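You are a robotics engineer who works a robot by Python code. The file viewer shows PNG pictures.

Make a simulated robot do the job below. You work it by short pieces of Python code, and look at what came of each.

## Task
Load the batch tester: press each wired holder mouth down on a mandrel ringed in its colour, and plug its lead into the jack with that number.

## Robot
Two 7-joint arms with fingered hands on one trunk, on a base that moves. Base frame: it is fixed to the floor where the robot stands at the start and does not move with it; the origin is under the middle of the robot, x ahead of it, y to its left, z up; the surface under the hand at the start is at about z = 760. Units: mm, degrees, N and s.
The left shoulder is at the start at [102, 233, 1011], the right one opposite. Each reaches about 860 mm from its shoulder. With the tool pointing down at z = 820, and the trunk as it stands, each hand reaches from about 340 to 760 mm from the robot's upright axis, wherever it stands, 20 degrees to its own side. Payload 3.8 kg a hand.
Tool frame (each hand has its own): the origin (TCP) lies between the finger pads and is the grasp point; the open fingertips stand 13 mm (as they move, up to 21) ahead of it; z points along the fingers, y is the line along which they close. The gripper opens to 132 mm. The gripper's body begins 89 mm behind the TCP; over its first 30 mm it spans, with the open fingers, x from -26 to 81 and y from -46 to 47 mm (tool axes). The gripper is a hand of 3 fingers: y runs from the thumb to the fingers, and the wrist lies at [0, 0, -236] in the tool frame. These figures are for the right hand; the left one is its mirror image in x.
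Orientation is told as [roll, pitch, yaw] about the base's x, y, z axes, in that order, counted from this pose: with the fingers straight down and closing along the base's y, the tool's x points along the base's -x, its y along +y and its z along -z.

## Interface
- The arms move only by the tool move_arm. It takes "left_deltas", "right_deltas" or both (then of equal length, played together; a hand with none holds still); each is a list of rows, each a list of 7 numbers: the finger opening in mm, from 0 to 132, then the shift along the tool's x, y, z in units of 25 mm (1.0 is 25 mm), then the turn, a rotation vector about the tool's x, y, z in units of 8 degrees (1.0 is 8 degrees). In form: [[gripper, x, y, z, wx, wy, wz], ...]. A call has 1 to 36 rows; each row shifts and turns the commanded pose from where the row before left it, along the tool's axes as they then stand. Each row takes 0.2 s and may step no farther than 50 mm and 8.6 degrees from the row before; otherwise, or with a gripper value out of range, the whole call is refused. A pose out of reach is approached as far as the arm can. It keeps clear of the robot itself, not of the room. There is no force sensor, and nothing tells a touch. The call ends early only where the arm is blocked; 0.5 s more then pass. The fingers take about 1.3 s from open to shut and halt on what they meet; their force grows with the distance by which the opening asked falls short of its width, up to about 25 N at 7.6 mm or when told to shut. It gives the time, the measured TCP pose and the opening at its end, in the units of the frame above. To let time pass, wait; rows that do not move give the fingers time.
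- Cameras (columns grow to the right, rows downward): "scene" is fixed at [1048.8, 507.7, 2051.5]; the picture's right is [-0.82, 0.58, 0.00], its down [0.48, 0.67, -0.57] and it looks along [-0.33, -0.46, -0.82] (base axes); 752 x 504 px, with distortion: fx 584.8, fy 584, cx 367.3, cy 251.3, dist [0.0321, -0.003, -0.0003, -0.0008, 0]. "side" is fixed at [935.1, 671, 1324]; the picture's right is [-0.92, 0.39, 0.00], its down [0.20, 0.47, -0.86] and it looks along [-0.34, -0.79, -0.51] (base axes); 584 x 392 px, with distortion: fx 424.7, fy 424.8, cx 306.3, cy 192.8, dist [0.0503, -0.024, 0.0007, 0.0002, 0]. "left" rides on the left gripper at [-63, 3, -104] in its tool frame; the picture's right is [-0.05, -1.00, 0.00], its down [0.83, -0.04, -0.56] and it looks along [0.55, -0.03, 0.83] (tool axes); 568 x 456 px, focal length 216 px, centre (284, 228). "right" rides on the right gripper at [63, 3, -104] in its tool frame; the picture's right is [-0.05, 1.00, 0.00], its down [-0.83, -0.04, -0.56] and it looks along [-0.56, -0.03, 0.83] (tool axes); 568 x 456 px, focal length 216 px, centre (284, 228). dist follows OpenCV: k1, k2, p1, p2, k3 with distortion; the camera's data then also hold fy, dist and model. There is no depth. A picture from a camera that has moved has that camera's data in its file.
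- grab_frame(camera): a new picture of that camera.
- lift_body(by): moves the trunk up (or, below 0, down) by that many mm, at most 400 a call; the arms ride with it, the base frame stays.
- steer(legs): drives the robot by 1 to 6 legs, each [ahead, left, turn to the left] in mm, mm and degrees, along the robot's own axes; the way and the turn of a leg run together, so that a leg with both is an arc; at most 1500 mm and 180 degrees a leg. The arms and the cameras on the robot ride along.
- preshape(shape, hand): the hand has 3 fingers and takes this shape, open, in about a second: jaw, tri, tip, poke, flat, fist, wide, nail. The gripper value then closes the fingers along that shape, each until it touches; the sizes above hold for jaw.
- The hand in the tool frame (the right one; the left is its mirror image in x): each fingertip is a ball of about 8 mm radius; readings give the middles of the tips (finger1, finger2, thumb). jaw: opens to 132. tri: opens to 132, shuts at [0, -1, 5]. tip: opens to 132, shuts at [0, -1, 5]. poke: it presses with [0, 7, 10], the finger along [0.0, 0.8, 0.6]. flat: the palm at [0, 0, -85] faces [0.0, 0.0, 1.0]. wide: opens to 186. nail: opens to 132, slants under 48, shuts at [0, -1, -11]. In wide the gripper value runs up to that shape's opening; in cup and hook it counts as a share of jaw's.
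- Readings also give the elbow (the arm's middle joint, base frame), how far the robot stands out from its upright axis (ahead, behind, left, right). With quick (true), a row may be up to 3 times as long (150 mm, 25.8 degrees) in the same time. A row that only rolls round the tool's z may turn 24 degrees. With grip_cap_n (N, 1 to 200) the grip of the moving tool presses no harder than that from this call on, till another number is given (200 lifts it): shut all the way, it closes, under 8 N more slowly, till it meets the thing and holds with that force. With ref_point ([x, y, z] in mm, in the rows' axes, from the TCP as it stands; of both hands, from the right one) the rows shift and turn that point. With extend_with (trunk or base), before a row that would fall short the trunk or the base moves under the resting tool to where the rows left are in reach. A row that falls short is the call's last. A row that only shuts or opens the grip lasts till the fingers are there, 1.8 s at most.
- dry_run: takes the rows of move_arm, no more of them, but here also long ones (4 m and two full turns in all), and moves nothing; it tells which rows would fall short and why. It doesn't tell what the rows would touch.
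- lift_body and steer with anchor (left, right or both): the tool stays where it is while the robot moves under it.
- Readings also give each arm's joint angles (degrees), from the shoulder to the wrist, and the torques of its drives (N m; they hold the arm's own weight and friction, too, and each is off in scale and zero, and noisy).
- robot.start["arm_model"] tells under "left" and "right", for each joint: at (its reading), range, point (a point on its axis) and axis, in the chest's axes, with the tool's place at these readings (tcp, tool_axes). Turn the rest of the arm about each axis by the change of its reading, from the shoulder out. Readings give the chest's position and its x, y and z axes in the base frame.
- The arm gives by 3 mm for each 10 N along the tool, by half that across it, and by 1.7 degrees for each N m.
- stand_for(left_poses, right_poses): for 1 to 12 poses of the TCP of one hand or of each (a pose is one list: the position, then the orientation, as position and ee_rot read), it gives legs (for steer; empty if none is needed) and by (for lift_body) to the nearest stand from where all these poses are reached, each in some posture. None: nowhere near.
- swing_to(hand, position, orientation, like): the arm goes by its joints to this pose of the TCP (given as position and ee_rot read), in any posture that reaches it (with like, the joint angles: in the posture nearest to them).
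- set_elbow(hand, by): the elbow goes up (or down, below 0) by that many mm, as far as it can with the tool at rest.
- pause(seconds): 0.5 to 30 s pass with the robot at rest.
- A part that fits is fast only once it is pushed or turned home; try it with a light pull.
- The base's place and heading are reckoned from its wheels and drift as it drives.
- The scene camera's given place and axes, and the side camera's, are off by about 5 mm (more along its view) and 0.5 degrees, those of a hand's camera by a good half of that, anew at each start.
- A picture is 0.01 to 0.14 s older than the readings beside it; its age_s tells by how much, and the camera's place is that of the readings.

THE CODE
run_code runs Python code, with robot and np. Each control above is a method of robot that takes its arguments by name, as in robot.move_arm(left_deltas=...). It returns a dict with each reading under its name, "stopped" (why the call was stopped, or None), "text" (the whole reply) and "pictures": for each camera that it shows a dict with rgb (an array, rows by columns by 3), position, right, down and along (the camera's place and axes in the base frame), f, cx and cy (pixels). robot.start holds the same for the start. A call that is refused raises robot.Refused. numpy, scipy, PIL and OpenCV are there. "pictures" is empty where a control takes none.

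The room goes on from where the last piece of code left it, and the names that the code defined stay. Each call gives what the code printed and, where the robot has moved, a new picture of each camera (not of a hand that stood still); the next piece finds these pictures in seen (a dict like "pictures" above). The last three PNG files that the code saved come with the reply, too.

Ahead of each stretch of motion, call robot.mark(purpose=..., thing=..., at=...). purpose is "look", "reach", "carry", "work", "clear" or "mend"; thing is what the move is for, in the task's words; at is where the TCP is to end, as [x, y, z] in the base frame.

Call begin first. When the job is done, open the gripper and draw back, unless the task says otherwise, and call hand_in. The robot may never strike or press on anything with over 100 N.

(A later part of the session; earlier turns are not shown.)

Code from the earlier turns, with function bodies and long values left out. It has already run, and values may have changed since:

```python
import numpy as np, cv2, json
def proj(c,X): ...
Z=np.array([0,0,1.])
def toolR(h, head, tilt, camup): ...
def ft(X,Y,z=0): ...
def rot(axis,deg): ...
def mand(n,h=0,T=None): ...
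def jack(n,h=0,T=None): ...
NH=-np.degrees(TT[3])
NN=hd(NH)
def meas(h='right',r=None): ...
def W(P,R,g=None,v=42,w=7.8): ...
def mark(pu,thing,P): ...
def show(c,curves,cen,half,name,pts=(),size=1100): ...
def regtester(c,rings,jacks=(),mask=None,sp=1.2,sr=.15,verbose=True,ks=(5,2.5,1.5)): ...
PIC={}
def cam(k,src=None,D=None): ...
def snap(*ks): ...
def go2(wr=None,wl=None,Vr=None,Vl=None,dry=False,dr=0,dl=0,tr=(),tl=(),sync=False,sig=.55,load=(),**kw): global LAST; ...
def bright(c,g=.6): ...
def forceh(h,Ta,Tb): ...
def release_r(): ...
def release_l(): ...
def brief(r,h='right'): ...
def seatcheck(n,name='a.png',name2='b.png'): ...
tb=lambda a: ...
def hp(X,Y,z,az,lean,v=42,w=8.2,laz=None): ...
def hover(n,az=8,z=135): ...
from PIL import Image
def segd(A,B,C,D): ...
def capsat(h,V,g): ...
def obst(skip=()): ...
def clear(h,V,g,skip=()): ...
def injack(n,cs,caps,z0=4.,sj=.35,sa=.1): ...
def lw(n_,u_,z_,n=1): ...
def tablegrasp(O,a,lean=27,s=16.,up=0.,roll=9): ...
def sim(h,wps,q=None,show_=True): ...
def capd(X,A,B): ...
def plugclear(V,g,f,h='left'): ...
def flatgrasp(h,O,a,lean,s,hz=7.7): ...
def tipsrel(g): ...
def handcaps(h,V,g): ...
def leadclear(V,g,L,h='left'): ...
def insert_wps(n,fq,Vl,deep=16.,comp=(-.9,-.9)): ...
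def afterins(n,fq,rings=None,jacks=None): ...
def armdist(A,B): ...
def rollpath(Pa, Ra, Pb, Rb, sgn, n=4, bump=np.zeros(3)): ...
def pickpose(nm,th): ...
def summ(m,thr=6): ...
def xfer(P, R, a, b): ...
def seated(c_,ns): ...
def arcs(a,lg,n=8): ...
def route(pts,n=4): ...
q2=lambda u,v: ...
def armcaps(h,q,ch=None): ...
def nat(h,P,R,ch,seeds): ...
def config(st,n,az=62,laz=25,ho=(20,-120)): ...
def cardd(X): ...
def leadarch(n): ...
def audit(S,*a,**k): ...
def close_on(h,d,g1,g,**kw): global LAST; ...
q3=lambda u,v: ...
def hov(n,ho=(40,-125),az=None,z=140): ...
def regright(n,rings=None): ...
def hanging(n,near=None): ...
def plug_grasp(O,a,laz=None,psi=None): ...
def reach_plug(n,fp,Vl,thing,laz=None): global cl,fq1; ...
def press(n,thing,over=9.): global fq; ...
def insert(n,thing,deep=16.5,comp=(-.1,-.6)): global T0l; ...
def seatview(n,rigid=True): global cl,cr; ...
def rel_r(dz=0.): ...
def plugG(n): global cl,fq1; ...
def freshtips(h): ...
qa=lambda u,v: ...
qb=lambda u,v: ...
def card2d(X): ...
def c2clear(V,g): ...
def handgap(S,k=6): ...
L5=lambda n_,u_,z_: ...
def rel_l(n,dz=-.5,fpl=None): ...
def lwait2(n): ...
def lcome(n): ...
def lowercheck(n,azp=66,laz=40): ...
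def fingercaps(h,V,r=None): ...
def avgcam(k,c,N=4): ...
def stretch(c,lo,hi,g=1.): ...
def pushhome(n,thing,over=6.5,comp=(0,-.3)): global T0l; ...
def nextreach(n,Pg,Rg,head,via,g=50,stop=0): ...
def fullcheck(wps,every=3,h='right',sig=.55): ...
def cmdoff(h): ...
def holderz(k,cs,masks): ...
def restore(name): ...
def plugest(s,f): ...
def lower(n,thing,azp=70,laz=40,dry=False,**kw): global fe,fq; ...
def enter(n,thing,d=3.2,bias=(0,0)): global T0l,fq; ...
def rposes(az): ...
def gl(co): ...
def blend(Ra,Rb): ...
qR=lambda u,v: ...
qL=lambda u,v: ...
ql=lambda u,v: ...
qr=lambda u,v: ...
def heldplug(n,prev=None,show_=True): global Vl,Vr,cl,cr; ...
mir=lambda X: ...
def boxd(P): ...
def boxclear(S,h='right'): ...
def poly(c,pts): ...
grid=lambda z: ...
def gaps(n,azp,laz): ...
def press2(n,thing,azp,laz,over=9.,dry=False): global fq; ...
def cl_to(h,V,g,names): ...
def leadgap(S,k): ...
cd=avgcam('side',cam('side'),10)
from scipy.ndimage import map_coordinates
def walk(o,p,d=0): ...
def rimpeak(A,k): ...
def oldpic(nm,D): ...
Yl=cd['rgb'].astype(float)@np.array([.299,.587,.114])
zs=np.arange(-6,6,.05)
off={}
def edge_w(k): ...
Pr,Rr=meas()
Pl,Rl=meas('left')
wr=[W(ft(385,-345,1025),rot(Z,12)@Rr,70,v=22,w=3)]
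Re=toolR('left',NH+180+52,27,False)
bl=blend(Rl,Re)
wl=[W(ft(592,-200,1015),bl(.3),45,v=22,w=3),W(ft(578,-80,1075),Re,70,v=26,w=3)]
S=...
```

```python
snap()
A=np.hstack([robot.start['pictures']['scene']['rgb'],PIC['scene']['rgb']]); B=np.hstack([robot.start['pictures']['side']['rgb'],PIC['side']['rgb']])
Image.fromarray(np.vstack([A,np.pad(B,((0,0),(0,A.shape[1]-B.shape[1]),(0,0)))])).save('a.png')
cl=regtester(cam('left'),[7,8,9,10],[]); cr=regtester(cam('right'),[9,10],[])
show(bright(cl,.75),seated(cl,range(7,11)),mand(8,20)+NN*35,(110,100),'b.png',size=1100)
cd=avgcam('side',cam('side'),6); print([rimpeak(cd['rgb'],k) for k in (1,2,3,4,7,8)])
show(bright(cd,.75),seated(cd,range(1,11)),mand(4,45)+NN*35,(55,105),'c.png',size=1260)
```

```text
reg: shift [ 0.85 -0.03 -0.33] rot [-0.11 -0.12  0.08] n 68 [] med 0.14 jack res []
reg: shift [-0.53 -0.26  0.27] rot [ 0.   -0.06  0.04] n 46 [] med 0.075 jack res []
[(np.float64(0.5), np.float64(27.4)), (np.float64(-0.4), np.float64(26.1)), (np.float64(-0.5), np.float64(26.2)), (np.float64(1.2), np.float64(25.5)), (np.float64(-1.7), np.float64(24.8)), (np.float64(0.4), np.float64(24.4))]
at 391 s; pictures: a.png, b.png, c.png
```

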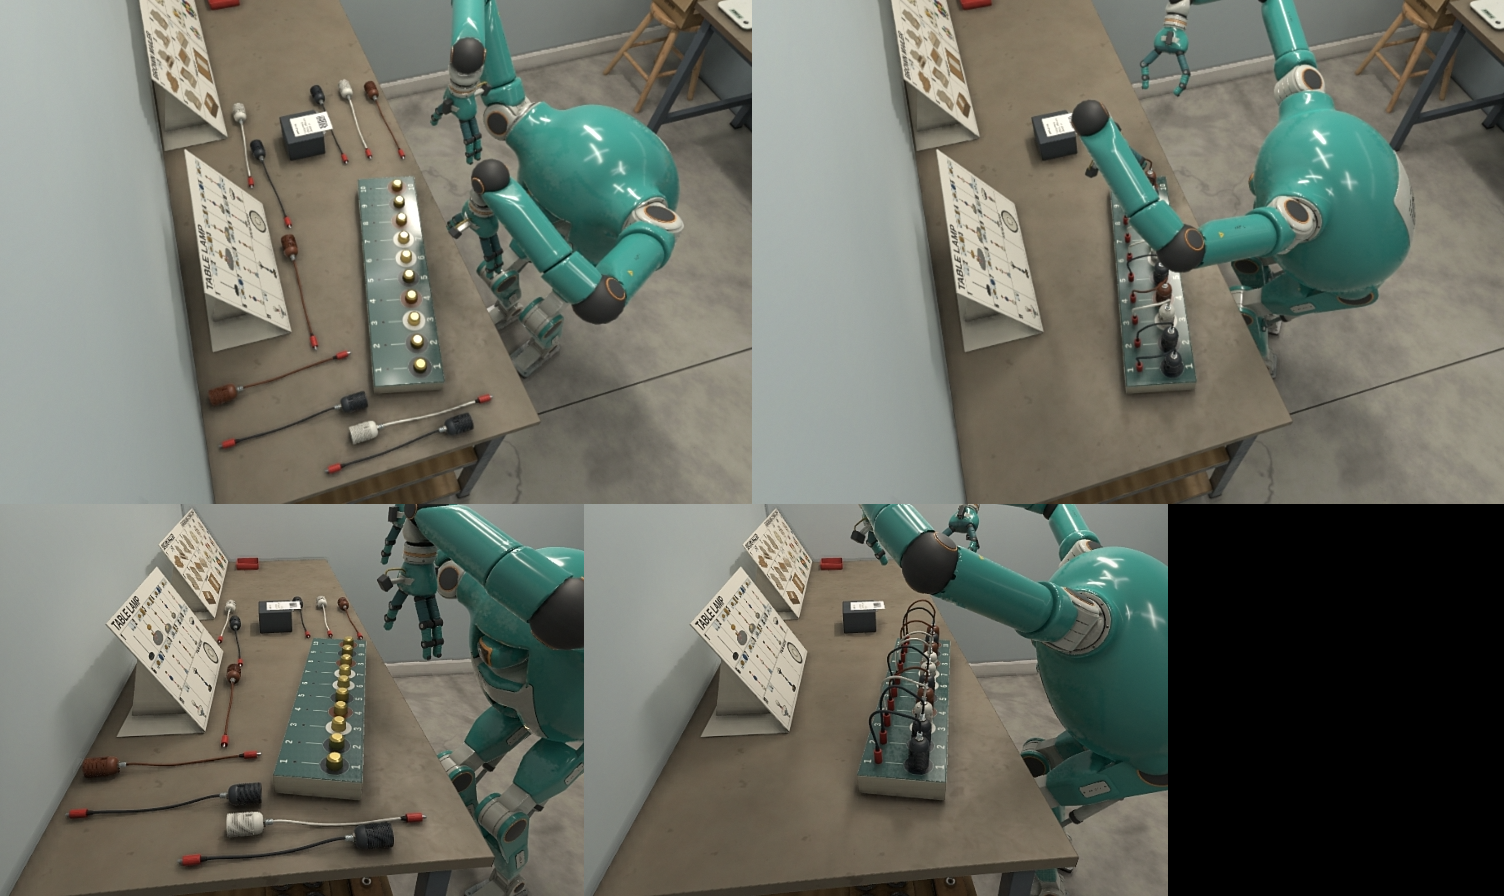

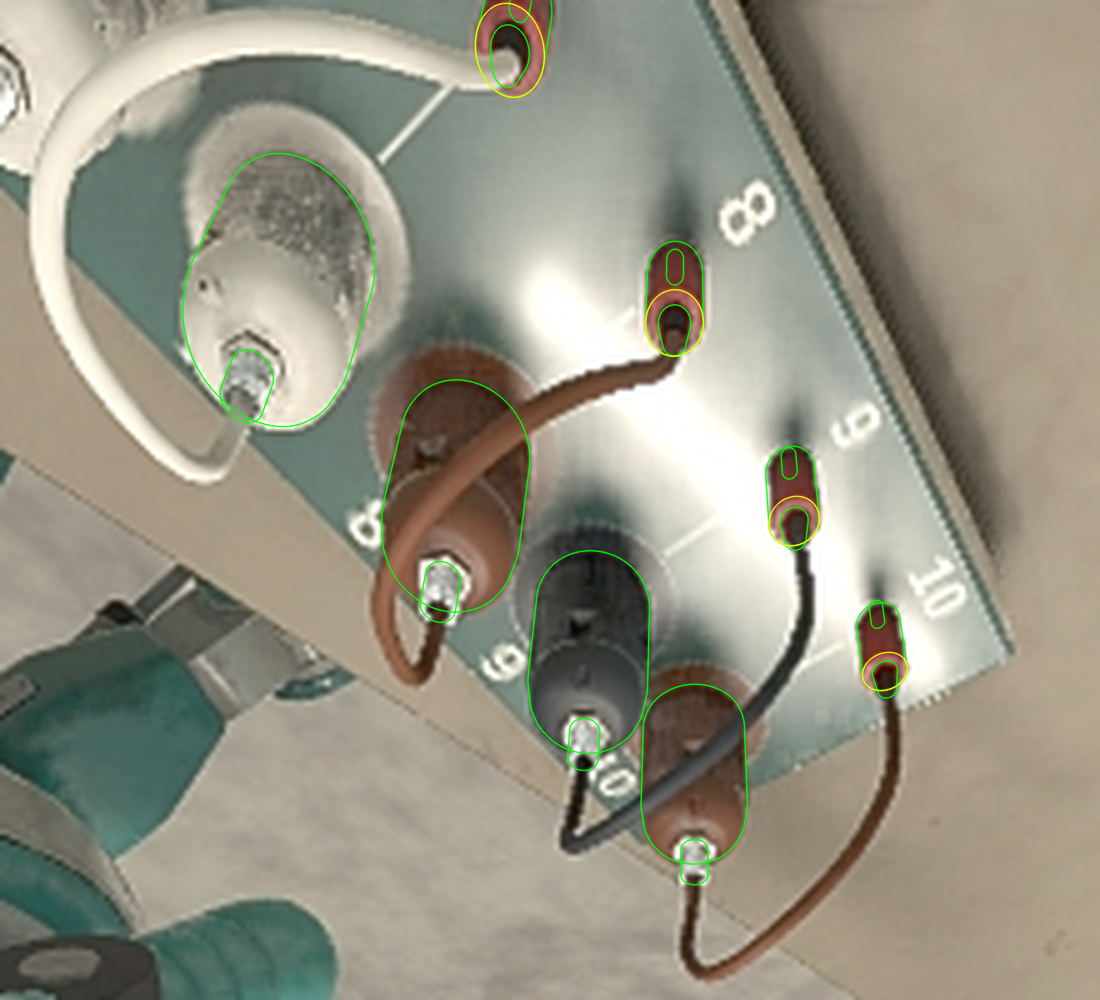

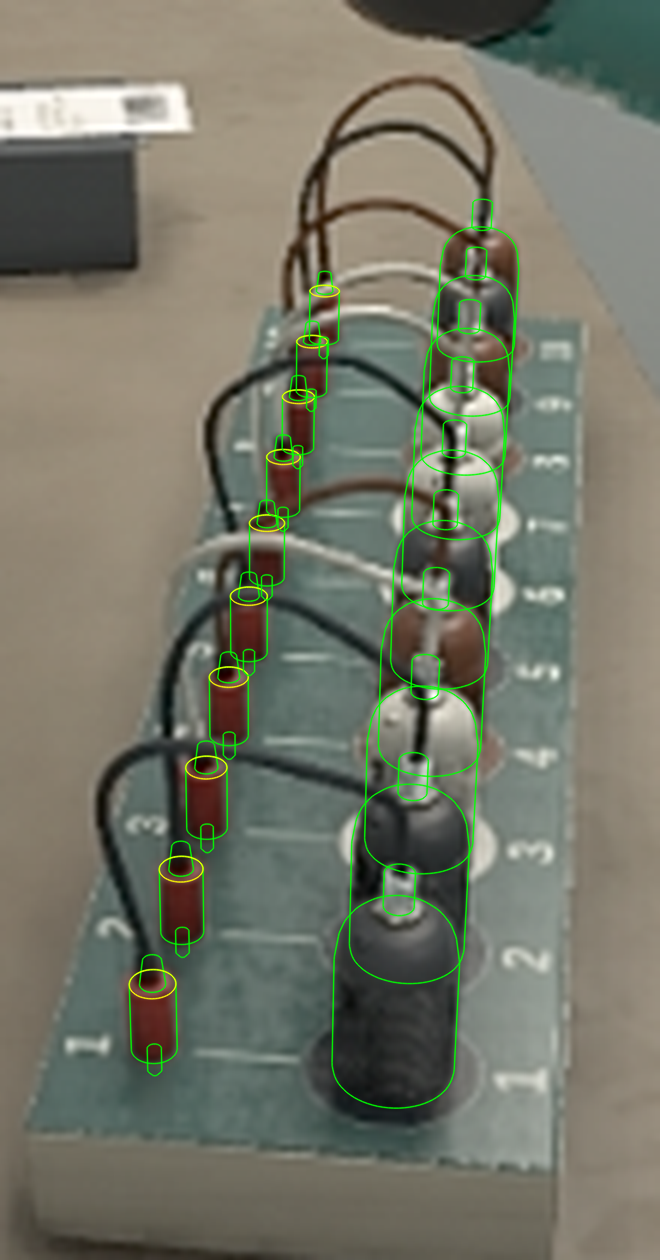

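Request:
hand_in()

```text
Handed in.
```

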